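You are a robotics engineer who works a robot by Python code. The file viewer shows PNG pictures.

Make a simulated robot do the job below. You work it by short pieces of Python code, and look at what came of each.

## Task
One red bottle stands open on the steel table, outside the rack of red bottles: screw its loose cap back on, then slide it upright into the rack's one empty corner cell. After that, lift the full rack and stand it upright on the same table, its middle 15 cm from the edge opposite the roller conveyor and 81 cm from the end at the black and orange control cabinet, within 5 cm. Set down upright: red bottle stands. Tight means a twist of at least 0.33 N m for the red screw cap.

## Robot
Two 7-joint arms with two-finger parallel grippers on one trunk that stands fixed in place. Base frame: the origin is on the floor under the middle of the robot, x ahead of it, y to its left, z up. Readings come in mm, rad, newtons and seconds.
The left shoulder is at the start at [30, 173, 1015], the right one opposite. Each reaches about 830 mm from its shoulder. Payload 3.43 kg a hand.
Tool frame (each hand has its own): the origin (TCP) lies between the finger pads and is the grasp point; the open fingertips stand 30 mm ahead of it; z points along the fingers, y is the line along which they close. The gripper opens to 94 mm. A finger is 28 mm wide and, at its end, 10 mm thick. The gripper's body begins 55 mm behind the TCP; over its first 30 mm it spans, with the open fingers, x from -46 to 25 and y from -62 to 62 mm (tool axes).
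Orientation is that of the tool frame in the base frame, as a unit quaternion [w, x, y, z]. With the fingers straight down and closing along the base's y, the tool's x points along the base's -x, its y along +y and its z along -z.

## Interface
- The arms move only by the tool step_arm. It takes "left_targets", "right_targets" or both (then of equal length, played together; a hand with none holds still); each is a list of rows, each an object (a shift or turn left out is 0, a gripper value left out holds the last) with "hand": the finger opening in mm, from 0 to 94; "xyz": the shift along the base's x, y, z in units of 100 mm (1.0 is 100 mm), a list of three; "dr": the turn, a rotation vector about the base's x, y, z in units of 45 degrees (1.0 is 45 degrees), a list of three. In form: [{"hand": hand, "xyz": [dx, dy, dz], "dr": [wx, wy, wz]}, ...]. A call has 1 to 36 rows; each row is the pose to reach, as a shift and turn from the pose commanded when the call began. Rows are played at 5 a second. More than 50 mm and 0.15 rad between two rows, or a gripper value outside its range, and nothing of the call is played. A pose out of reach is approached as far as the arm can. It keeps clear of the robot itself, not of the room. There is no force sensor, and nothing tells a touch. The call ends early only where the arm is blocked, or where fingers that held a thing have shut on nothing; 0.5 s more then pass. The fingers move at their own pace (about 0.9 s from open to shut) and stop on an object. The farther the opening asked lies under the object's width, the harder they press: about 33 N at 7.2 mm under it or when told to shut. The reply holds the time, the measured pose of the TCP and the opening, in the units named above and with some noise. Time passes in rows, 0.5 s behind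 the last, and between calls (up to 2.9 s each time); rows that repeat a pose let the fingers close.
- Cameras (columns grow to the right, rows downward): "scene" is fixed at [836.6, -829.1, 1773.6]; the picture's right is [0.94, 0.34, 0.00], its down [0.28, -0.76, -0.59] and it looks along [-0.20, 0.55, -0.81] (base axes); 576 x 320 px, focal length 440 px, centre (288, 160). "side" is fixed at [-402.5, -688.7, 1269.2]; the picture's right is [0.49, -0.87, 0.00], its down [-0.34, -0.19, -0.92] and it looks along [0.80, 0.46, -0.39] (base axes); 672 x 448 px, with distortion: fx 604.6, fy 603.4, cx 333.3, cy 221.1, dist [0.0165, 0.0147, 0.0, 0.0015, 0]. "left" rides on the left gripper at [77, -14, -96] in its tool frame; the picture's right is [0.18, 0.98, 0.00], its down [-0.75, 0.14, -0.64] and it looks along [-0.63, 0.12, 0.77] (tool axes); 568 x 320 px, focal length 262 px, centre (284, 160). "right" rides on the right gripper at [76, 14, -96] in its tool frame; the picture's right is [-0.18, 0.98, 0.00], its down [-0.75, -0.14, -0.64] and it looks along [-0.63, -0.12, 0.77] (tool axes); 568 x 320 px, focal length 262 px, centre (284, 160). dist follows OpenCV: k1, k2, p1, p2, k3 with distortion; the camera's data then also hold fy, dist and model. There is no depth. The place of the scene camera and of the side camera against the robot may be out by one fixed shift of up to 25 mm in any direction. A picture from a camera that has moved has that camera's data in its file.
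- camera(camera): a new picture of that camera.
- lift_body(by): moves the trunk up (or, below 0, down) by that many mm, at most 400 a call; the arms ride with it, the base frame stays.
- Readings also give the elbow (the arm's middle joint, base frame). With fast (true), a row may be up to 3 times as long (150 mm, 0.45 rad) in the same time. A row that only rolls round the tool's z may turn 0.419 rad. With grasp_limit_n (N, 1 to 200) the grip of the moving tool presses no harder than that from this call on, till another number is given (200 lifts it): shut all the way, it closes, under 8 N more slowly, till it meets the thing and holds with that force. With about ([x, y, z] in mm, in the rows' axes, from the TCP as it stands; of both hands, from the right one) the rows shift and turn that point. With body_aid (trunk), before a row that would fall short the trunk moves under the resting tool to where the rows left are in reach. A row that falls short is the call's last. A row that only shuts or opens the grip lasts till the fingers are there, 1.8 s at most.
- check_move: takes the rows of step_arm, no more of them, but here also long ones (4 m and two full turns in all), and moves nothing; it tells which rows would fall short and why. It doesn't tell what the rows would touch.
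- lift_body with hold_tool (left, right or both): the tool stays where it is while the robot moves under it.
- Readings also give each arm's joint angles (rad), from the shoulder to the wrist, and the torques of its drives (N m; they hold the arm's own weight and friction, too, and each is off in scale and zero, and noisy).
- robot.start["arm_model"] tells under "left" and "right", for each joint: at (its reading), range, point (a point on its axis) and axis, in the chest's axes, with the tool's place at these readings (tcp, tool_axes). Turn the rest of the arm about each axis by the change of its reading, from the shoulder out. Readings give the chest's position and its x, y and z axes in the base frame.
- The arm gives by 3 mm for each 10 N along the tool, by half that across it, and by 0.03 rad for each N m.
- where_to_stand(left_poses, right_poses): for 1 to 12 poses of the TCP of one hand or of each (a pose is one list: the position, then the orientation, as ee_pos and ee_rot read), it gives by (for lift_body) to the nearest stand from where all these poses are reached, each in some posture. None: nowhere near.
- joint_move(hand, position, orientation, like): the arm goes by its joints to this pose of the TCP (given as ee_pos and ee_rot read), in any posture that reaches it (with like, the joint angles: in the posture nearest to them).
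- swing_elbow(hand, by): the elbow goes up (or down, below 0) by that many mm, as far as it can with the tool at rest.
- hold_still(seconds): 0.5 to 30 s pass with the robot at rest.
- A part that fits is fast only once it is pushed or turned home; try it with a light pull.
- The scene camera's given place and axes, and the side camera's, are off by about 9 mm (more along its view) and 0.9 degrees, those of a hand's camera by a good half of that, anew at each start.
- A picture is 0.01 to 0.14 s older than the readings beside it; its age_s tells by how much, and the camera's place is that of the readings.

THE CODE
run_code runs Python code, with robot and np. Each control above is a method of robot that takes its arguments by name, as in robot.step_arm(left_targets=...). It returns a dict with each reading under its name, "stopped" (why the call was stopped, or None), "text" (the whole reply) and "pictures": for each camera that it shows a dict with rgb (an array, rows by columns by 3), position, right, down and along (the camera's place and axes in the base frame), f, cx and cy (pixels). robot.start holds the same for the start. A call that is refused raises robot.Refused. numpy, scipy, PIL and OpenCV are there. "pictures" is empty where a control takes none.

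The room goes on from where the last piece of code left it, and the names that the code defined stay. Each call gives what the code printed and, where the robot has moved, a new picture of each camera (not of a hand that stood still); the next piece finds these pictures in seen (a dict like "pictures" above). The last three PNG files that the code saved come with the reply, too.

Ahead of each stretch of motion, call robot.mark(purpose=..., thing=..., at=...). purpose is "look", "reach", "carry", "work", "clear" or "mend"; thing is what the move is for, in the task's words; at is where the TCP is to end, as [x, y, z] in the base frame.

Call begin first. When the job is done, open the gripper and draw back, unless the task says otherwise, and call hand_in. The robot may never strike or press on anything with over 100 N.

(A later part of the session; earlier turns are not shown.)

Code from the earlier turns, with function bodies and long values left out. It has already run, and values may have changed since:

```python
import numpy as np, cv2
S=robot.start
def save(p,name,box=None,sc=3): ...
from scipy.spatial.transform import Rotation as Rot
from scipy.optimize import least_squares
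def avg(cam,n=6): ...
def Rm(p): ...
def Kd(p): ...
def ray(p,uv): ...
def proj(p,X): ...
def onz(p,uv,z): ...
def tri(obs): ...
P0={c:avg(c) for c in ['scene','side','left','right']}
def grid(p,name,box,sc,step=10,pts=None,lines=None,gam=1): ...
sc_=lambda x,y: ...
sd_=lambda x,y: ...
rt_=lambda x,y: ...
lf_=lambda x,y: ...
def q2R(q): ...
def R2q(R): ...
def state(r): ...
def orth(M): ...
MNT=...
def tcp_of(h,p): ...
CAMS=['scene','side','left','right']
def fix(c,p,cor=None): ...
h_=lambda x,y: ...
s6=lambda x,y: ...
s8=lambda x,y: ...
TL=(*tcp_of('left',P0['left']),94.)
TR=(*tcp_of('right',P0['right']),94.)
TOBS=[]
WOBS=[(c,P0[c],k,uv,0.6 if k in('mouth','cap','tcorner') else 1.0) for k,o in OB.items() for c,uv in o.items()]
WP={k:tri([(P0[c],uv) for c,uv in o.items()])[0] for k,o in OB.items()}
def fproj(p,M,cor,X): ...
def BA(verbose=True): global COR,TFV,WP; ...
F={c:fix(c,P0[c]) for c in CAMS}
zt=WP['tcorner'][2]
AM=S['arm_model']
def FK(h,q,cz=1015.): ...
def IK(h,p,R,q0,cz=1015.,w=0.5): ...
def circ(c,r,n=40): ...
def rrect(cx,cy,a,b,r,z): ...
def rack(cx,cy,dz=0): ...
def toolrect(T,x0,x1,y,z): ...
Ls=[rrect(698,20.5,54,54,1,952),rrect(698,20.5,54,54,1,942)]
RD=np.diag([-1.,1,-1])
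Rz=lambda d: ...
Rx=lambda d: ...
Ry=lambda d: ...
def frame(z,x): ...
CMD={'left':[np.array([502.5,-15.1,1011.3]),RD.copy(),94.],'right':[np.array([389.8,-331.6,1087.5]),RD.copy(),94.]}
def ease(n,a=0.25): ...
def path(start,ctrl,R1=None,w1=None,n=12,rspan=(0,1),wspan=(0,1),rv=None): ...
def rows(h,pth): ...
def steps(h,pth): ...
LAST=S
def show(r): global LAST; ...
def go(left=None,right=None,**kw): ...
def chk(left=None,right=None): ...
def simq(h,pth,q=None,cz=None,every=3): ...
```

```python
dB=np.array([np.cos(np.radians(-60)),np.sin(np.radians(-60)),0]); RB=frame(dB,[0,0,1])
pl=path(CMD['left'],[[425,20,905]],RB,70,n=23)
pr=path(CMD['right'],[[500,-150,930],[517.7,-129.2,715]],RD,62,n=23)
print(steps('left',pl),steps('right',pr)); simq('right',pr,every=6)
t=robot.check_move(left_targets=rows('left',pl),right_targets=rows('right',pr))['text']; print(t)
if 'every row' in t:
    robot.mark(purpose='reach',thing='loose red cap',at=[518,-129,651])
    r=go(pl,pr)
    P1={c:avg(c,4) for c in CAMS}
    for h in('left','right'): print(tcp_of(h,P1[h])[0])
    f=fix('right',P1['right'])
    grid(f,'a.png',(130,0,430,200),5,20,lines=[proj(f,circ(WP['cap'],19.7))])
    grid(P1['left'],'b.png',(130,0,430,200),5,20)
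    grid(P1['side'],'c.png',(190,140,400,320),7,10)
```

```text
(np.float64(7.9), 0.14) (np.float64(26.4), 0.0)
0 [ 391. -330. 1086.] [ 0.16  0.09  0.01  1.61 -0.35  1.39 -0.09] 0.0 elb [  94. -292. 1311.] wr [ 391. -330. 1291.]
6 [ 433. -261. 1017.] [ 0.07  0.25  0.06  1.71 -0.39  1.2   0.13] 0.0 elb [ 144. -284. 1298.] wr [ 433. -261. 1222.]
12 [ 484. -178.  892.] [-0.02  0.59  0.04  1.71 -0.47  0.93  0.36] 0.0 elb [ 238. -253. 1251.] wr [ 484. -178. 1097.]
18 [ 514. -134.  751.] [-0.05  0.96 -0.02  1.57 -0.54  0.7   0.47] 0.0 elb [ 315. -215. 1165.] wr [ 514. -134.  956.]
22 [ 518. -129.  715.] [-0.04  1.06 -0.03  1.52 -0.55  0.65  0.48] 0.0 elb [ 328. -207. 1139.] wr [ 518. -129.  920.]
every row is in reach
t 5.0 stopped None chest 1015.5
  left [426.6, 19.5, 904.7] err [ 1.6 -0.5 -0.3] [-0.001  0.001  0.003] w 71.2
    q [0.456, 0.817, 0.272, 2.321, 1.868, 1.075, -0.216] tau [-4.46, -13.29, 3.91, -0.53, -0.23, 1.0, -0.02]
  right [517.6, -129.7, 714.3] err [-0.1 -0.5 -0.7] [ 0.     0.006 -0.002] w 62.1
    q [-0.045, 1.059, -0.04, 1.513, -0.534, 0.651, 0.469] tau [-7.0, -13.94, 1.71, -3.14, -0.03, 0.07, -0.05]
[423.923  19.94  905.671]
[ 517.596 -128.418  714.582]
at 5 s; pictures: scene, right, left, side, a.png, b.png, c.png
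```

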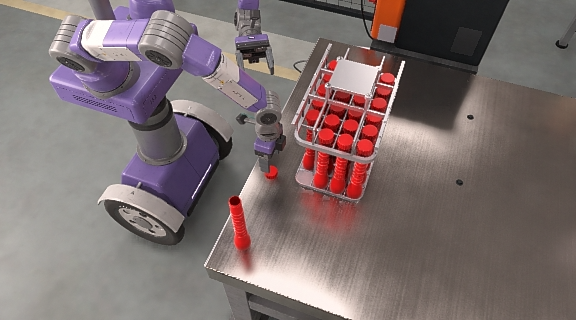

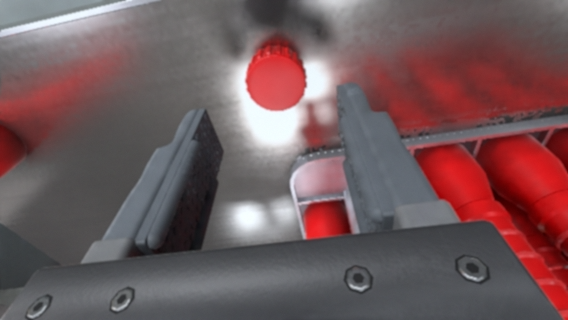

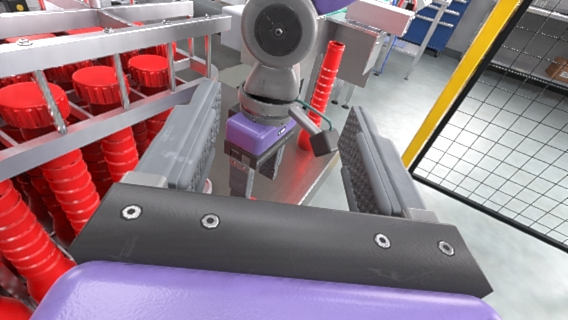

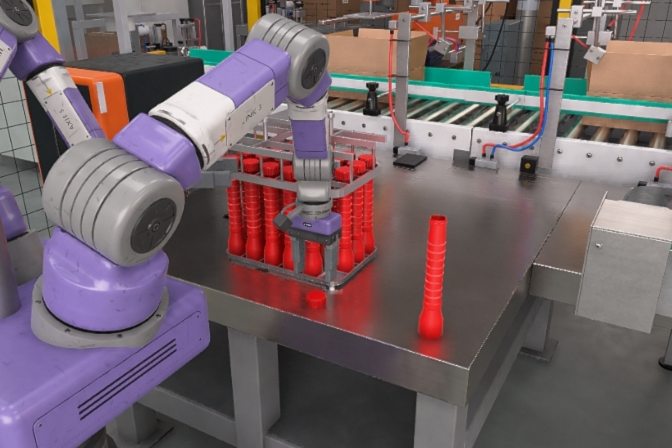

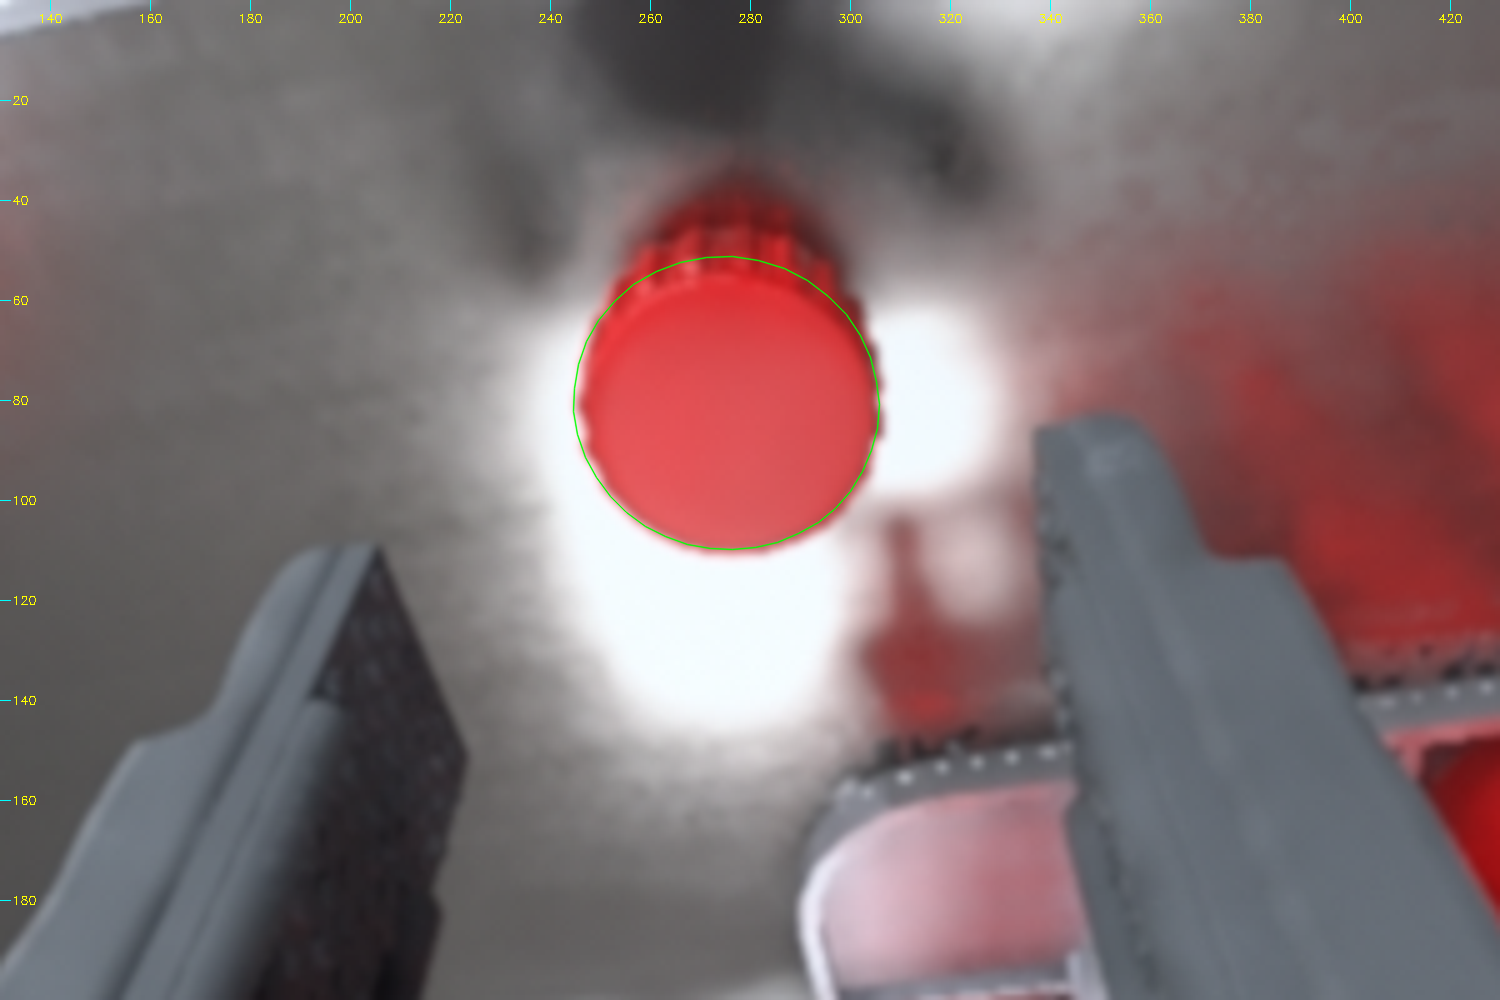

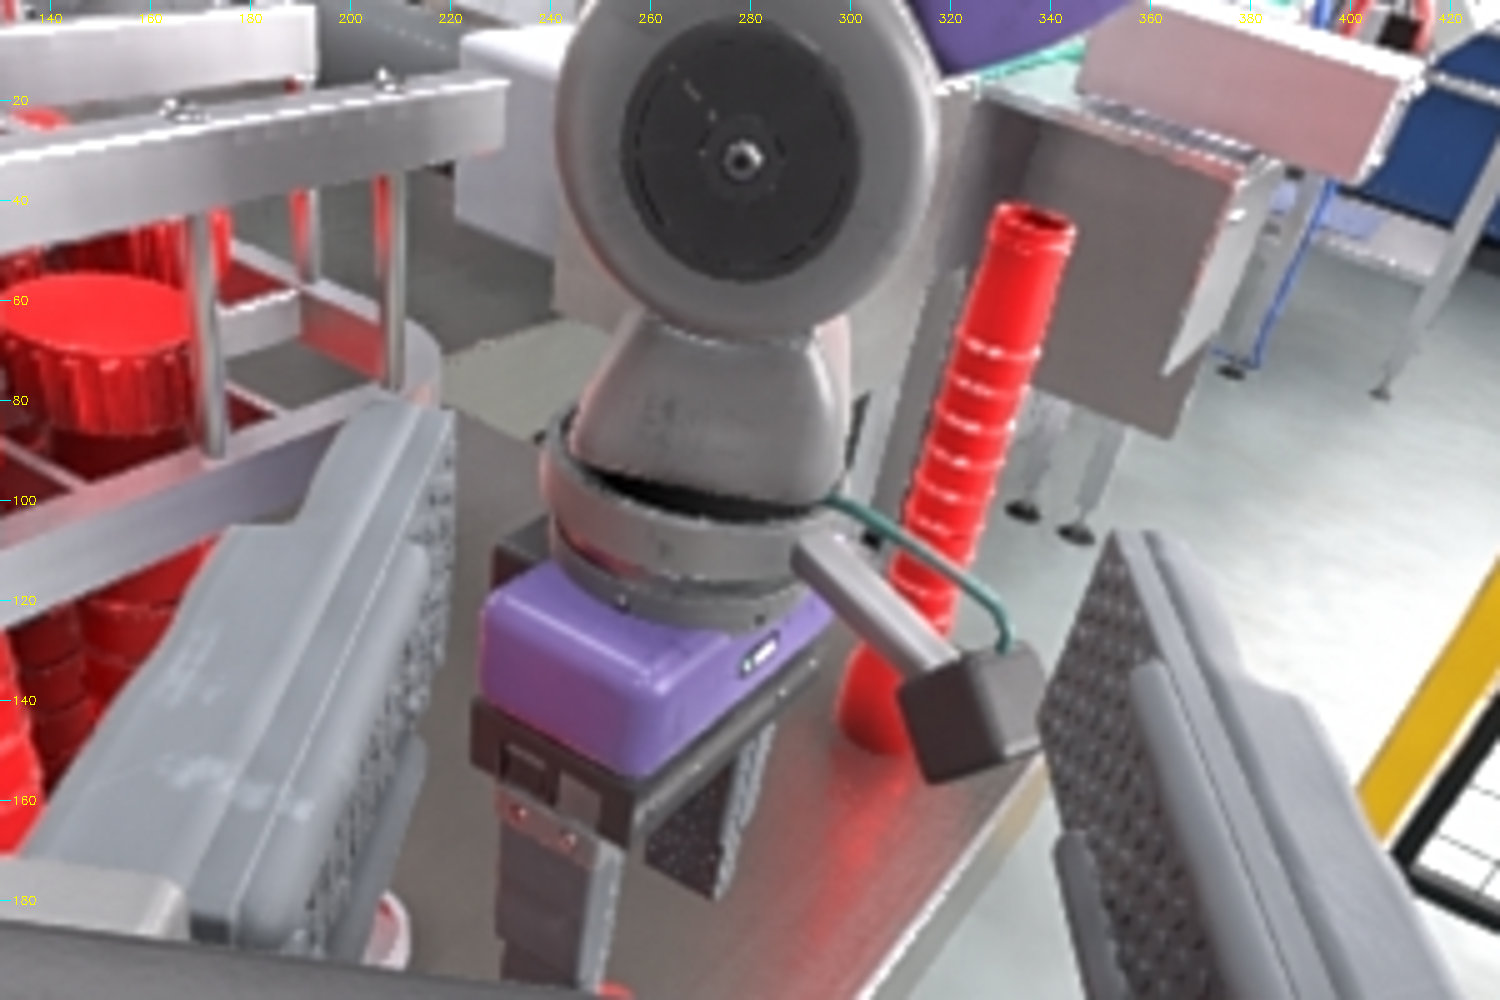

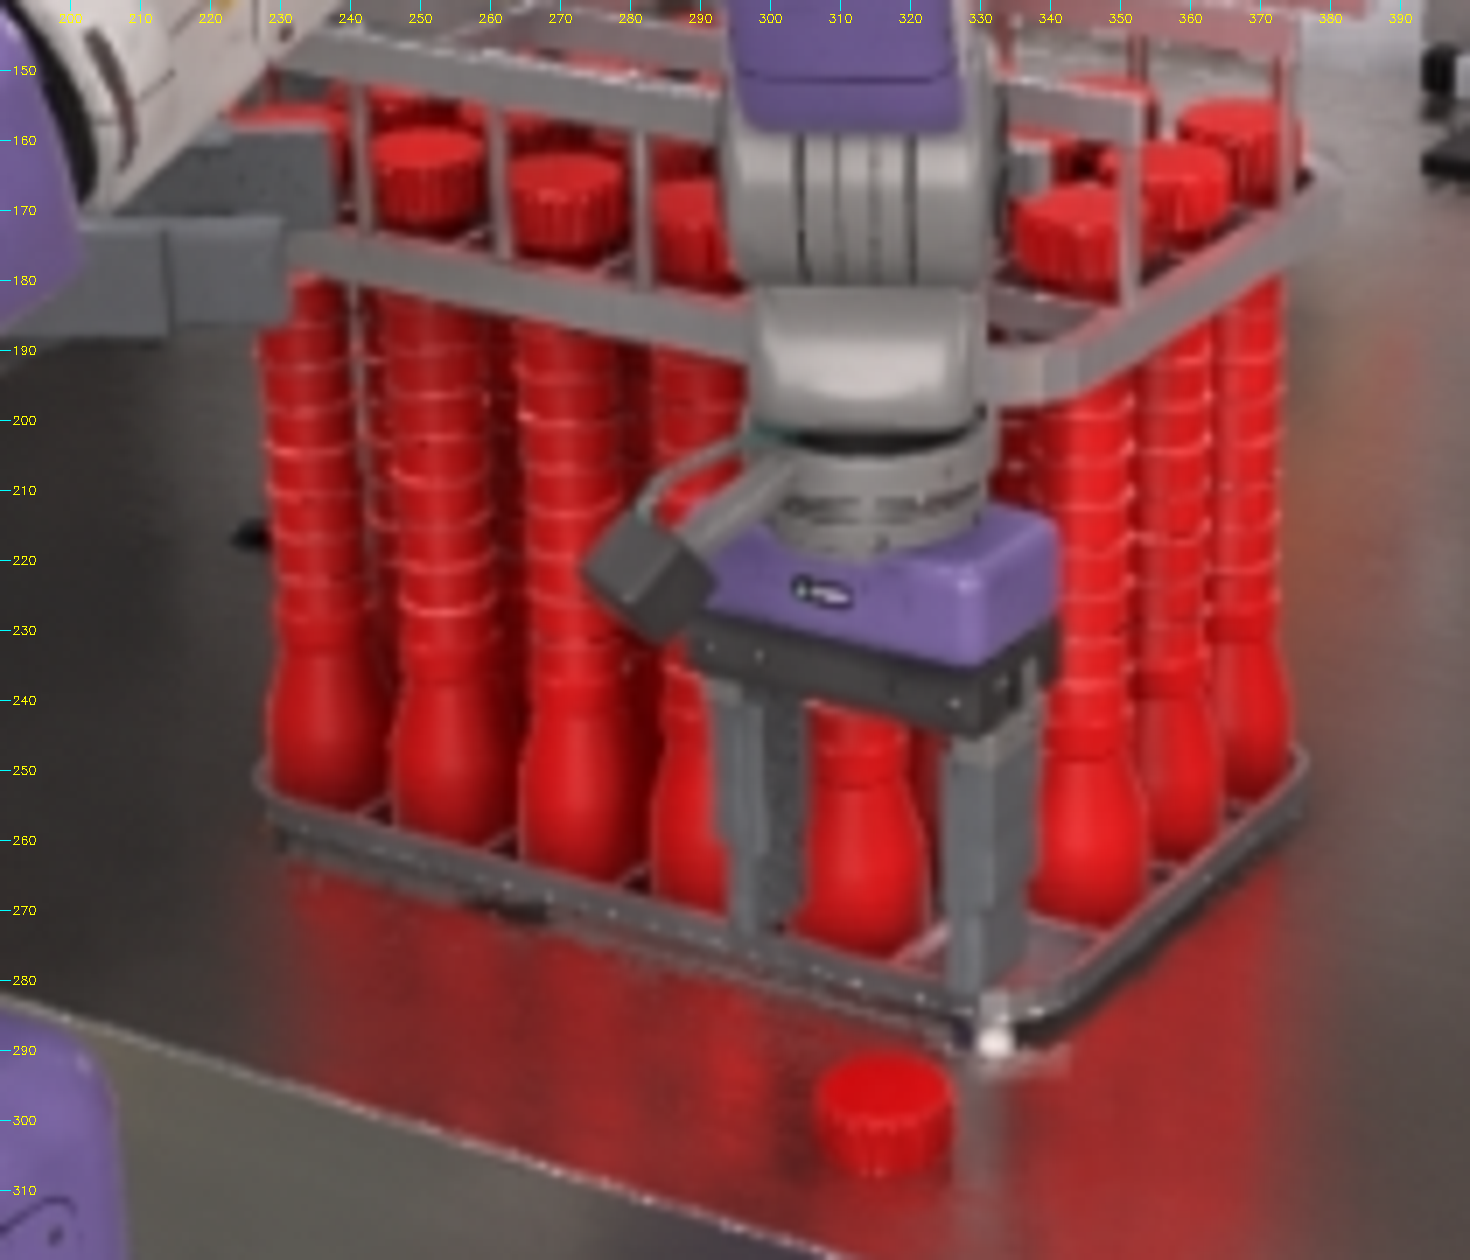

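```python
def best(h,p,r=None,wc=1.0):
    r=r or LAST; a,A=tcp_of(h,p); b,B,_=state(r)[h]; c,C,_=CMD[h]
    return (a+b+wc*c)/(2+wc),orth(A+B+wc*C)
def repose(h,p,T):
    t,M=MNT[h]; q=dict(p); q['position']=T[0]+T[1]@t; q['right'],q['down'],q['along']=M@T[1].T; return q
def snap(n=4,wc=1.0):
    P={c:avg(c,n) for c in CAMS}
    for h in('left','right'):
        T=best(h,P[h],wc=wc); P[h]=repose(h,P[h],T); P['T'+h]=(*T,LAST[h+'_width'])
    return P
for h in('left','right'):
    print(h,Rot.from_matrix(tcp_of(h,P1[h])[1]@CMD[h][1].T).as_rotvec(), FK(h,LAST[h+'_joint angles'])[0],Rot.from_matrix(FK(h,LAST[h+'_joint angles'])[1]@CMD[h][1].T).as_rotvec())
    T=best(h,P1[h]); P1[h]=repose(h,P1[h],T); P1['T'+h]=(*T,{'left':70.3,'right':62.0}[h])
a5=lambda x,y:(130+x/5,y/5)
c7=lambda x,y:(190+x/7,140+y/7)
def fitcirc(f,uvs,z,r0=19):
    X=np.array([onz(f,uv,z) for uv in uvs])
    s=least_squares(lambda x:np.hypot(X[:,0]-x[0],X[:,1]-x[1])-x[2],[*X[:,:2].mean(0),r0]); return s.x,s.fun.round(2)
f=fix('right',P1['right'])
c,e=fitcirc(f,[a5(*u) for u in [(730,273),(585,430),(600,485),(660,540),(735,557),(810,535),(862,485),(878,405),(845,315),(620,325)]],636); print(c,e)
WOBS.append(('right',P1['right'],'cap',proj(f,[c[0],c[1],636])[0],0.7))
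for k,uv in [('mouth',(1034,216)),('bar0R',(492,80)),('bar1R',(308,8)),('rv1',(175,103)),('c01',(100,312))]: WOBS.append(('left',P1['left'],k,a5(*uv),0.8 if k=='mouth' else 1.2))
for ft,s,uv in [('tA',-1,(377,543)),('tB',-1,(468,755)),('tA',1,(1035,428)),('tB',1,(1045,680))]: TOBS.append(('right',P1['right'],P1['Tright'],ft,s,a5(*uv),1.0))
for ft,s,uv in [('tA',-1,(455,412)),('tB',-1,(447,650)),('tA',1,(1112,533)),('tB',1,(1037,718))]: TOBS.append(('left',P1['left'],P1['Tleft'],ft,s,a5(*uv),1.0))
for ft,s,uv in [('so',1,(711,647)),('si',1,(759,655)),('so',-1,(956,703)),('tM',-1,(985,985))]: TOBS.append(('side',P1['side'],P1['Tright'],ft,s,c7(*uv),0.6))
for ft,s,uv in [('tA',-1,(715,900)),('tB',-1,(645,862))]: TOBS.append(('left',P1['left'],P1['Tright'],ft,s,a5(*uv),1.2))
BA()
grid(P1['scene'],'a.png',(225,30,305,190),9,10)
grid(P1['left'],'b.png',(0,0,240,160),6,20)
```

```text
left [-0.003  0.005 -0.001] [424.974  19.912 905.157] [-0.002  0.002  0.001]
right [ 0.     0.004 -0.   ] [ 518.561 -129.089  715.038] [ 0.001  0.001 -0.002]
[ 519.654 -129.477   19.382] [-0.05 -0.16  0.41  0.24 -0.   -0.29 -0.09 -0.31  0.75 -0.5 ]
rms 0.6431898373328012
  big left ('tB', -1) [ 0.842 -2.971]
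  big left ('tB', -1) [ 0.922 -3.831]
scene [-3.925  6.823 29.458  0.005  0.001  0.003] [5.334 4.476 3.457 0.004 0.005 0.003]
side [10.614  8.086 14.392  0.004  0.006  0.   ] [2.125 2.148 2.423 0.002 0.002 0.002]
left [ 0.833  2.561 -4.275  0.012  0.006  0.004] [0.224 0.523 0.693 0.002 0.002 0.002]
right [ 4.373 -2.311 13.789  0.005 -0.004 -0.001] [0.207 0.449 0.623 0.002 0.002 0.001]
so [ 23.9  39.4 -63.5]; si [ 23.9  21.6 -63.5]; tA [13.3  0.7 29.5]; tB [-13.4   0.4  28.4]; rail [ 23.1  47.1 -54.8]; car [ 14.4  15.6 -53. ]; pb [ 12.5   1.  -43.3]; tM [ 0.   5.3 30.6]; tO [ 0.  10.1 30. ]; tI [-0.   0.1 29.9]; 
tcorner [ 461.9 -467.4  618.8] [1.4 1.  2. ]
mouth [ 531.3 -371.1  853.8] [1.  0.8 1.1]
cap [ 519.7 -129.4  637.2] [0.9 0.5 1.6]
postNR [645.3 -31.4 955.7] [2.1 1.8 1.3]
postFR [750.4 -31.8 955.7] [2.6 2.4 1.3]
postNL [646.5  73.8 955.8] [2.6 2.6 1.3]
postFL [751.8  73.5 955.7] [2.7 2.7 1.3]
bar0R [ 591.8 -140.9  903.6] [1.4 1.5 0.9]
bar0L [590.9 182.5 903.6] [1.6 1.7 1. ]
bar1R [ 647.4 -142.   903.6] [1.6 1.5 0.9]
bar1L [646.4 182.9 903.5] [2.8 2.9 1. ]
bar2L [750.6 183.5 903.6] [2.9 3.  1. ]
bar3R [ 805.8 -141.6  903.6] [2.6 2.5 1. ]
c01 [622.7 -58.9 859.1] [1.8 1.4 1.1]
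c10 [ 672.3 -108.3  859. ] [2.5 2.2 1.2]
c20 [ 724.6 -110.7  859.1] [2.5 2.2 1.2]
c30 [ 776.8 -109.1  859.1] [2.6 2.3 1.2]
rv1 [592.9 -57.  906.2] [1.  0.7 0.9]
rv2 [591.9  -5.  906. ] [1.3 0.9 1. ]
rv3 [591.2  45.5 906.1] [1.5 1.1 1. ]
at 5 s; pictures: a.png, b.png
```

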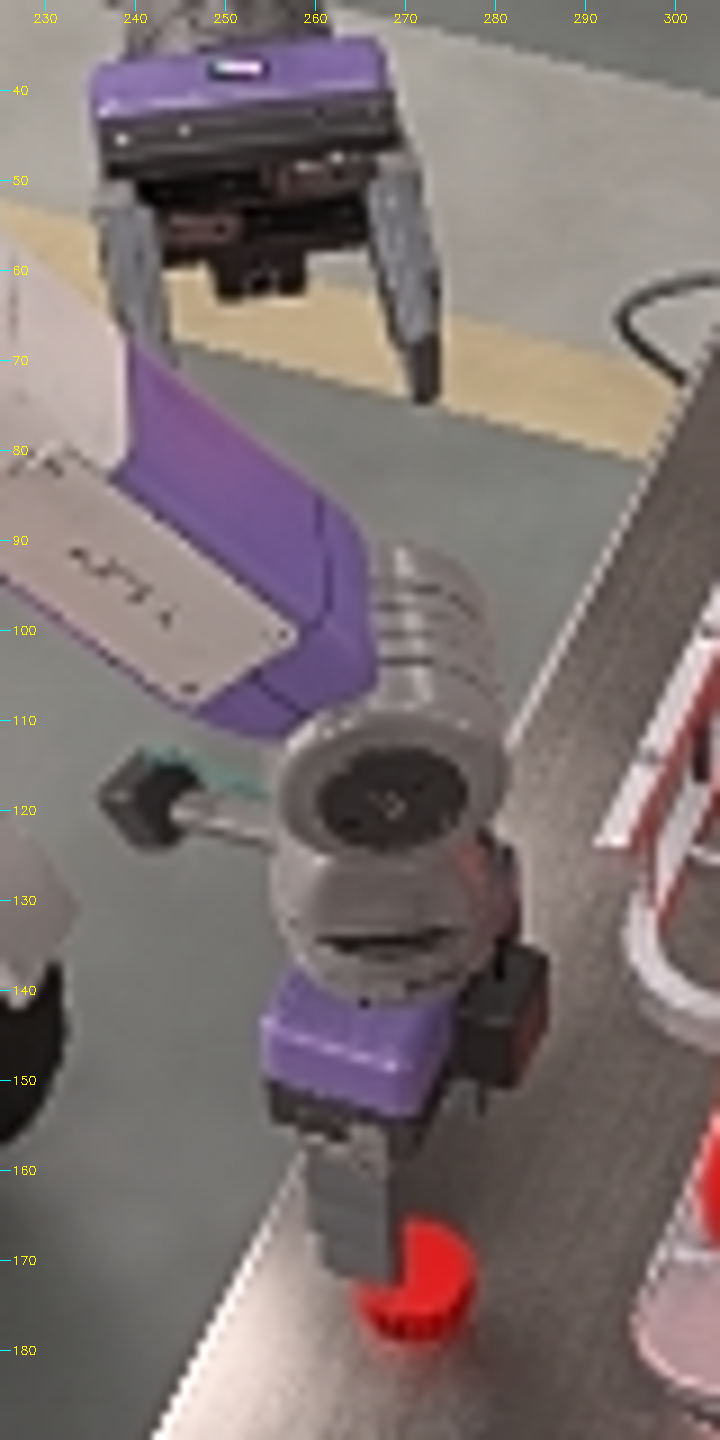

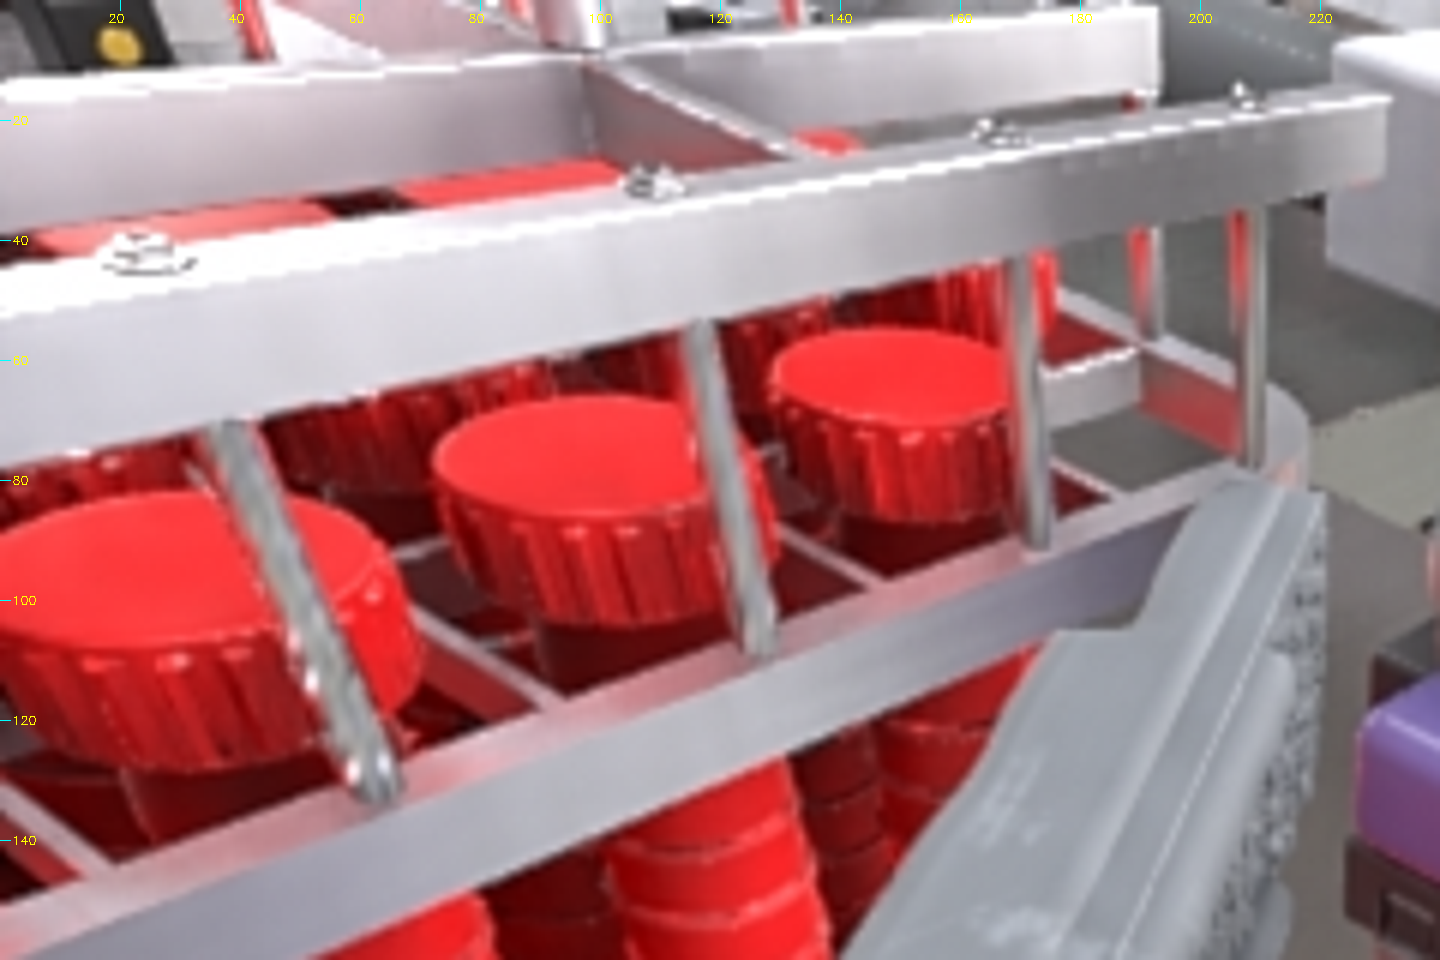

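```python
robot.mark(purpose='reach',thing='loose red cap',at=[519.4,-129.4,653])
r=go(right=path(CMD['right'],[[519.4,-129.4,653.0]],n=6))
P2=snap()
f=fix('right',P2['right']); print(P2['Tright'][0])
grid(f,'a.png',(180,50,380,210),7,20,lines=[proj(f,circ(WP['cap'],19.3)),proj(f,circ(WP['cap']-[0,0,17],19.7))])
grid(P2['side'],'b.png',(280,260,360,325),14,10)
```

```text
t 6.5 stopped None chest 1015.5
  left [426.5, 19.4, 904.8] err [ 1.5 -0.6 -0.2] [-0.001  0.004  0.001] w 71.2
    q [0.456, 0.817, 0.271, 2.321, 1.868, 1.073, -0.215] tau [-4.09, -12.84, 3.64, -0.55, -0.22, 1.09, 0.06]
  right [517.9, -129.6, 653.1] err [-1.5 -0.2  0.1] [ 0.     0.006 -0.002] w 62.1
    q [-0.017, 1.213, -0.066, 1.422, -0.546, 0.579, 0.468] tau [-7.52, -14.23, 1.29, -2.98, -0.07, -0.03, -0.04]
[ 518.901 -129.157  652.925]
at 7 s; pictures: scene, right, left, side, a.png, b.png
```

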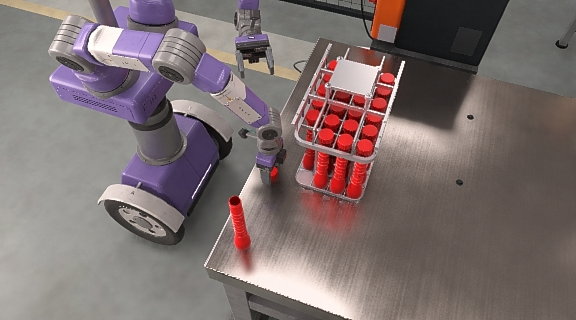

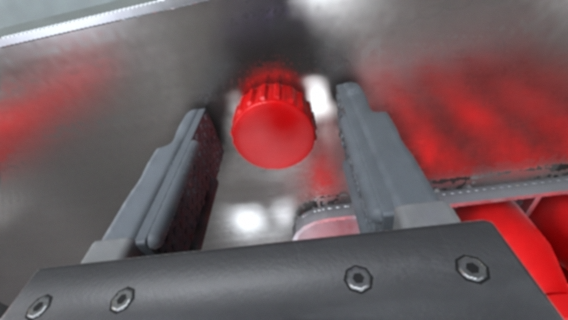

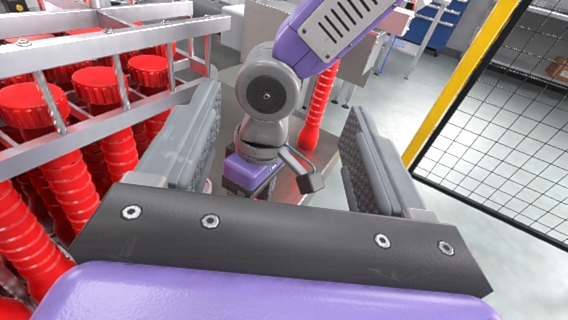

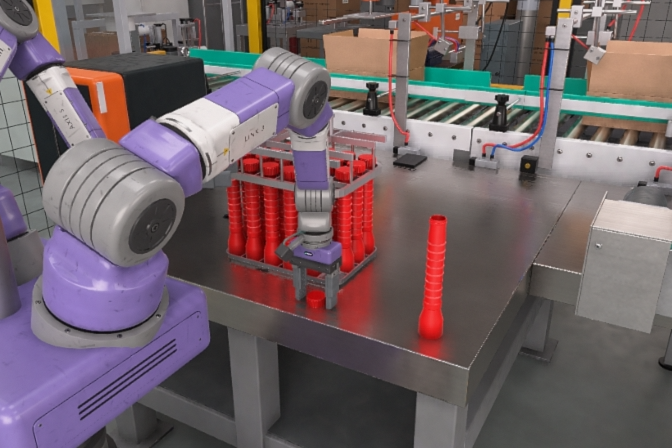

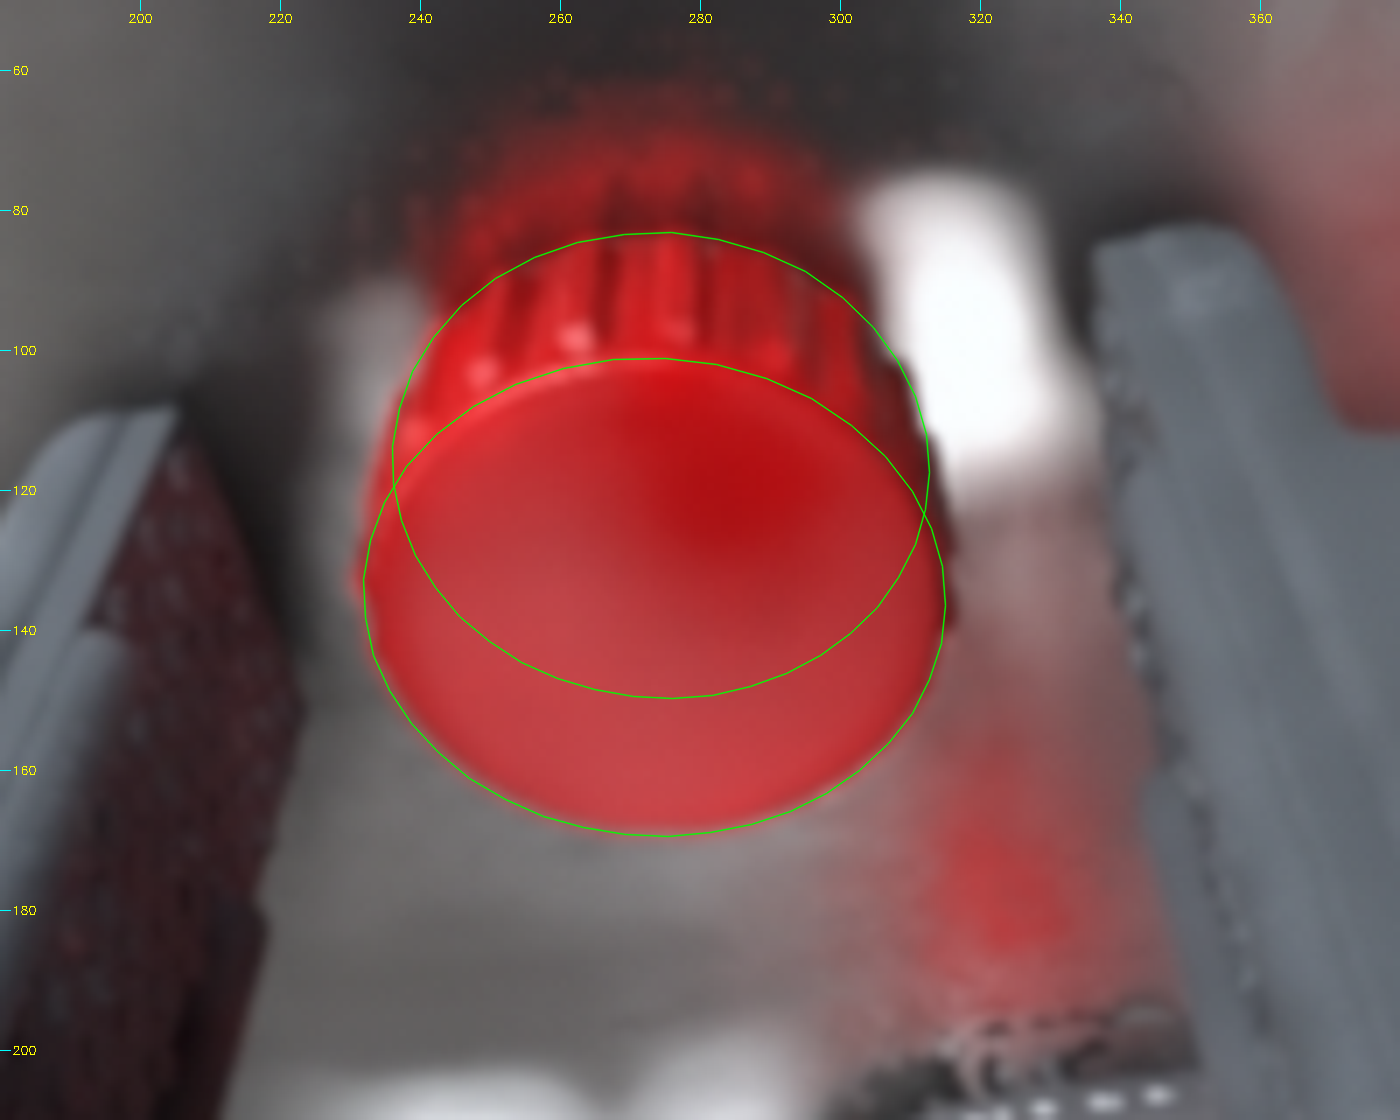

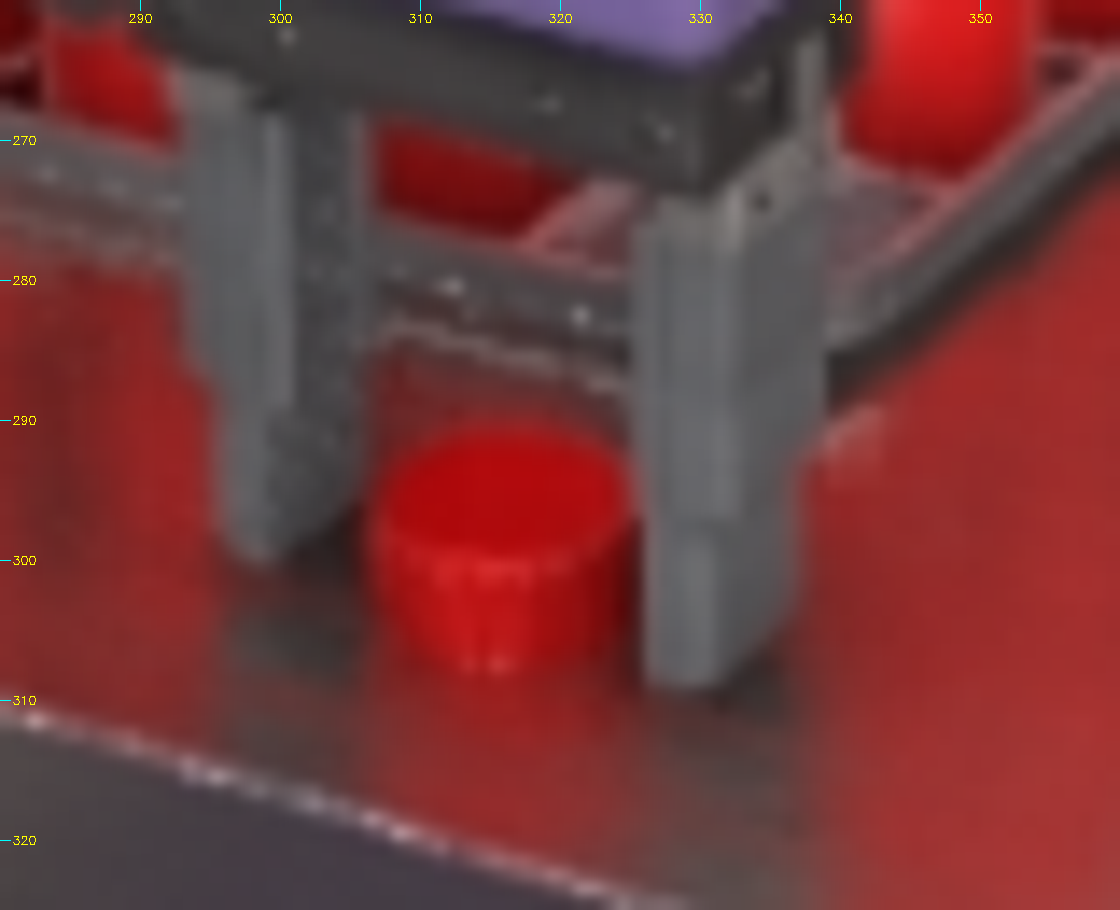

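```python
def grip(**w):
    a={h:[[CMD[h][0],CMD[h][1],v]] for h,v in w.items() if h in CMD}
    return go(**a,**{k:v for k,v in w.items() if k not in CMD})
r=grip(right=0)
P3=snap(3)
f=fix('right',P3['right'])
grid(f,'a.png',(180,50,380,210),6,20,lines=[proj(f,circ(WP['cap'],19.3)),proj(f,circ(WP['cap']-[0,0,17],19.7))])
def spheres(h,q,cz,w):
    p,R,P,_=FK(h,q,cz); w=max(w,38); L=[]
    for z in(20,0,-20,-40):
        for s in(-1,1): L.append((p+R@[0,s*(w/2+8),z],17))
    for y in(-28,0,28):
        for z in(-68,-88): L.append((p+R@[0,y,z],32))
    L+=[(p+R@[-33,0,-80],24),(p+R@MNT[h][0],26),(p+R@[0,0,-125],38),(p+R@[0,0,-160],38),(P[5],46)]
    for t in np.linspace(0,.85,7): L.append((P[3]+t*(P[5]-P[3]),55-15*t))
    for t in np.linspace(0,.85,5): L.append((P[1]+t*(P[3]-P[1]),55))
    return np.array([l[0] for l in L]),np.array([l[1] for l in L])
def boxd(C,r,lo,hi): return (np.linalg.norm(np.maximum(0,np.maximum(np.array(lo)-C,C-np.array(hi))),axis=1)-r).min()
def clear(pl,pr,cz=None,ql=None,qr=None,rc=(698.5,20.5),every=2):
    cz=cz or LAST['chest position'][2]; ql=np.array(LAST['left_joint angles']) if ql is None else ql; qr=np.array(LAST['right_joint angles']) if qr is None else qr
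    for i,(a,b) in enumerate(zip(pl,pr)):
        ql,e1=IK('left',a[0],a[1],ql,cz); qr,e2=IK('right',b[0],b[1],qr,cz)
        A,ra=spheres('left',ql,cz,a[2]); B,rb=spheres('right',qr,cz,b[2])
        d=(np.linalg.norm(A[:,None]-B[None],axis=2)-ra[:,None]-rb[None]).min()
        bx=[([rc[0]-111,rc[1]-163,618],[rc[0]+111,rc[1]+163,904]),([rc[0]-60,rc[1]-60,900],[rc[0]+60,rc[1]+60,956])]
        if i%every==0 or i==len(pl)-1: print(i,'arms %.0f'%d,'rack L %.0f R %.0f'%(min(boxd(A,ra,*x) for x in bx),min(boxd(B,rb,*x) for x in bx)),'ik %.1f %.1f'%(e1,e2),a[0].round(),b[0].round())
    print(ql.round(2),qr.round(2)); return ql,qr
M=WP['mouth']; GB=np.array([M[0],M[1],812.])-dB*5
pr=path(CMD['right'],[[519,-129,800],[522,-170,915],[M[0],M[1],903]],rv=np.radians([0,0,158]),n=26,rspan=(0.04,1))
pl=[list(CMD['left'])]*10+path(CMD['left'],[GB-dB*260,GB-dB*65],n=16)
print(steps('left',pl),steps('right',pr)); clear(pl,pr); chk(pl,pr)
```

```text
t 8.1 stopped None chest 1015.5
  left [426.5, 19.4, 904.8] err [ 1.5 -0.6 -0.2] [-0.002  0.003  0.002] w 71.2
    q [0.456, 0.817, 0.271, 2.321, 1.868, 1.073, -0.215] tau [-4.23, -12.8, 3.95, -1.08, -0.2, 1.14, 0.01]
  right [517.9, -129.6, 653.3] err [-1.5 -0.2  0.3] [ 0.     0.006 -0.002] w 37.7
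    q [-0.017, 1.211, -0.066, 1.422, -0.546, 0.578, 0.468] tau [-7.77, -14.22, 1.46, -2.75, -0.04, 0.04, 0.0]
(np.float64(30.1), 0.0) (np.float64(21.0), 0.147)
0 arms 89 rack L 98 R 11 ik 0.0 0.0 [425.  20. 905.] [ 519. -129.  655.]
2 arms 91 rack L 98 R 11 ik 0.0 0.0 [425.  20. 905.] [ 519. -130.  668.]
4 arms 98 rack L 98 R 12 ik 0.0 0.0 [425.  20. 905.] [ 519. -130.  693.]
6 arms 105 rack L 98 R 14 ik 0.0 0.0 [425.  20. 905.] [ 520. -134.  732.]
8 arms 104 rack L 98 R 19 ik 0.0 0.0 [425.  20. 905.] [ 520. -143.  773.]
10 arms 108 rack L 99 R 20 ik 0.0 0.0 [424.  17. 903.] [ 521. -158.  812.]
12 arms 115 rack L 102 R 29 ik 0.0 0.0 [421. -10. 889.] [ 522. -182.  846.]
14 arms 122 rack L 104 R 55 ik 0.0 0.0 [420. -61. 865.] [ 524. -214.  873.]
16 arms 116 rack L 99 R 87 ik 0.0 0.0 [ 425. -117.  843.] [ 526. -252.  891.]
18 arms 102 rack L 89 R 121 ik 0.0 0.0 [ 437. -173.  828.] [ 528. -293.  900.]
20 arms 81 rack L 97 R 152 ik 0.0 0.0 [ 456. -230.  817.] [ 529. -331.  904.]
22 arms 58 rack L 102 R 174 ik 0.0 0.0 [ 480. -281.  813.] [ 531. -357.  904.]
24 arms 48 rack L 103 R 185 ik 0.0 0.0 [ 494. -307.  812.] [ 531. -369.  903.]
25 arms 47 rack L 103 R 186 ik 0.0 0.0 [ 496. -310.  812.] [ 531. -371.  903.]
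[-0.18  1.59  0.47  1.42  2.4   0.84 -0.45] [ 0.64  0.77  0.62  1.24 -0.8   1.28 -2.68]
every row is in reach
at 8 s; pictures: scene, right, left, side, a.png
```

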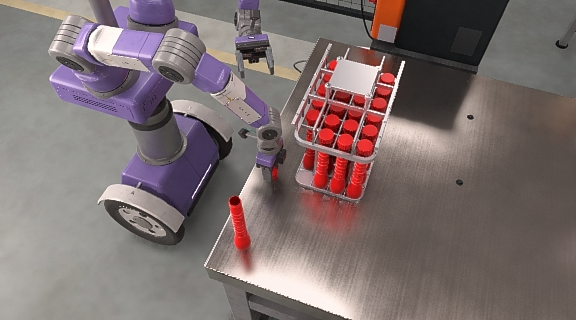

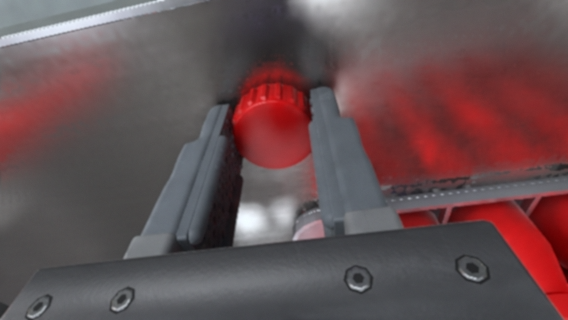

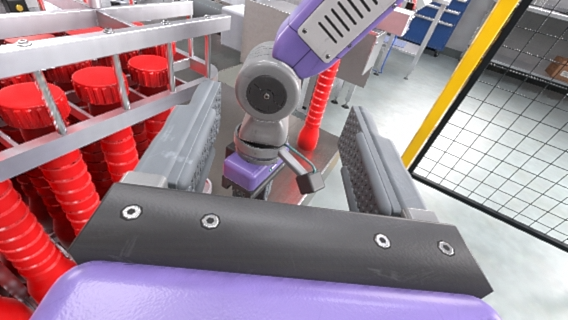

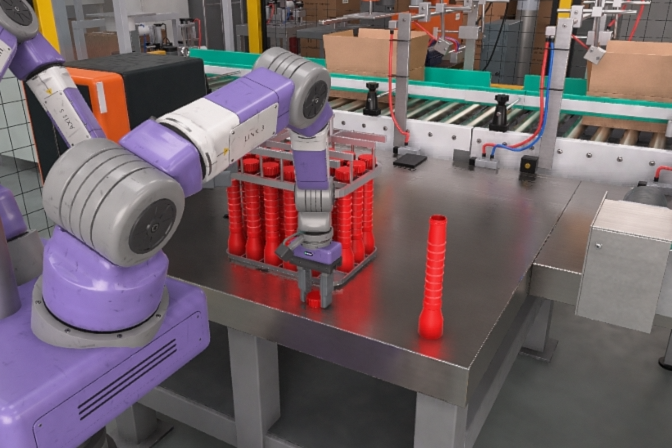

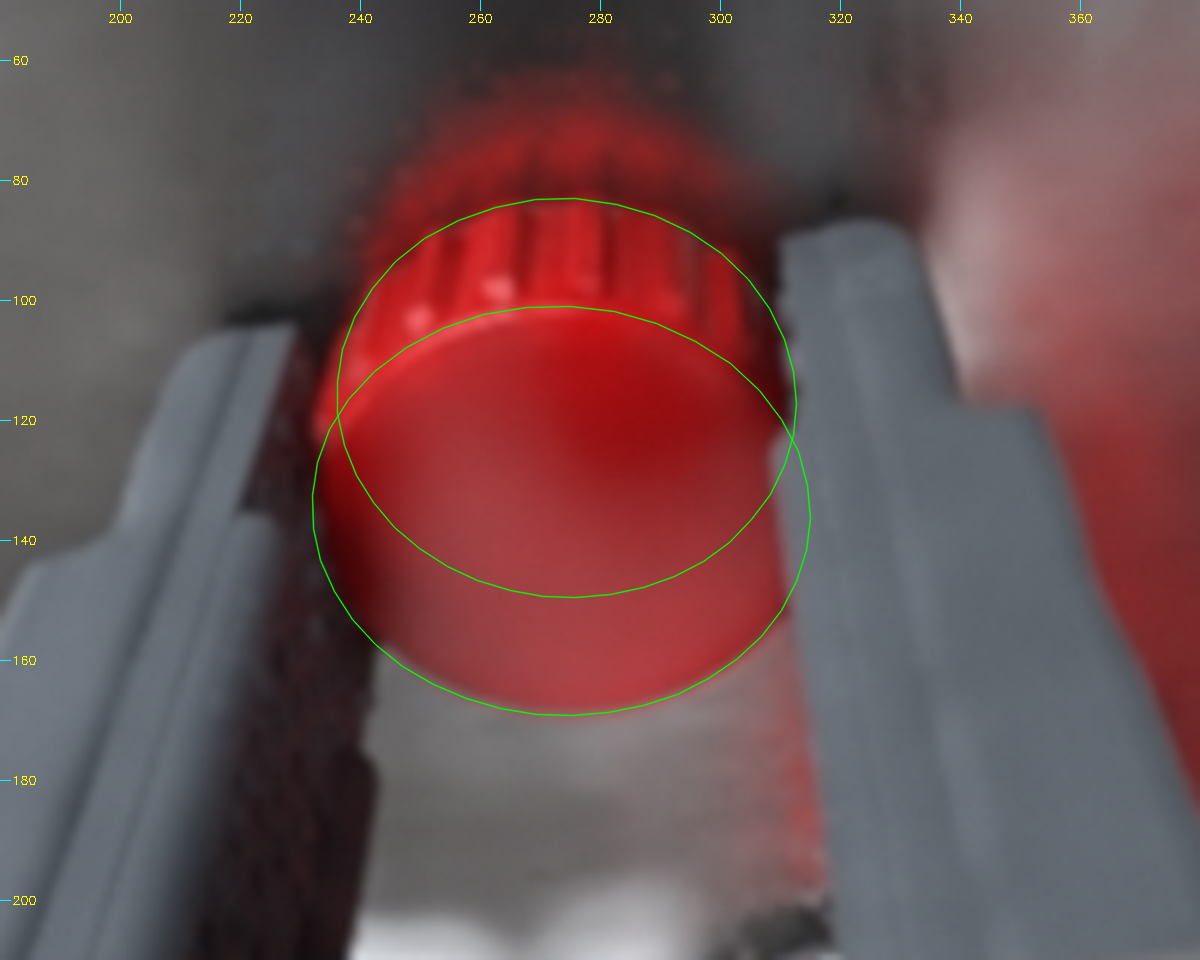

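```python
robot.mark(purpose='carry',thing='loose red cap',at=[531,-371,875])
r=go(pl,pr)
P4=snap()
for h in('left','right'): print(P4['T'+h][0])
CAPT=np.array([-0.8,0,16.]) # cap top centre in right tool frame
def capl(P):
    T=P['Tright']; return [circ([-0.8,0,16],19.3)@T[1].T+T[0],circ([-0.8,0,33],19.7)@T[1].T+T[0]]
L=capl(P4)+[circ(M,15)]
f=fix('right',P4['right']); grid(f,'a.png',(180,0,380,180),6,20,lines=[proj(f,l) for l in L])
f=fix('left',P4['left']); grid(f,'b.png',(190,0,390,130),7,20,lines=[proj(f,l) for l in L])
f=fix('side',P4['side']); grid(f,'c.png',(370,170,480,270),10,10,lines=[proj(f,l) for l in L])
```

```text
t 13.8 stopped None chest 1014.2
  left [495.8, -310.8, 811.5] err [-0.5 -0.4 -0.5] [-0.002  0.003 -0.001] w 71.2
    q [-0.183, 1.587, 0.475, 1.421, 2.405, 0.838, -0.452] tau [-5.09, -17.97, 5.64, -2.31, -0.31, 0.95, 0.0]
  right [531.8, -371.5, 902.9] err [ 0.5 -0.4 -0.1] [-0.004  0.001  0.002] w 37.7
    q [0.651, 0.77, 0.641, 1.237, -0.819, 1.286, -2.67] tau [-6.3, -14.15, 3.36, -3.36, 0.0, 0.07, -0.09]
[ 495.87  -310.454  811.627]
[ 531.106 -371.692  902.975]
at 14 s; pictures: scene, right, left, side, a.png, b.png, c.png
```

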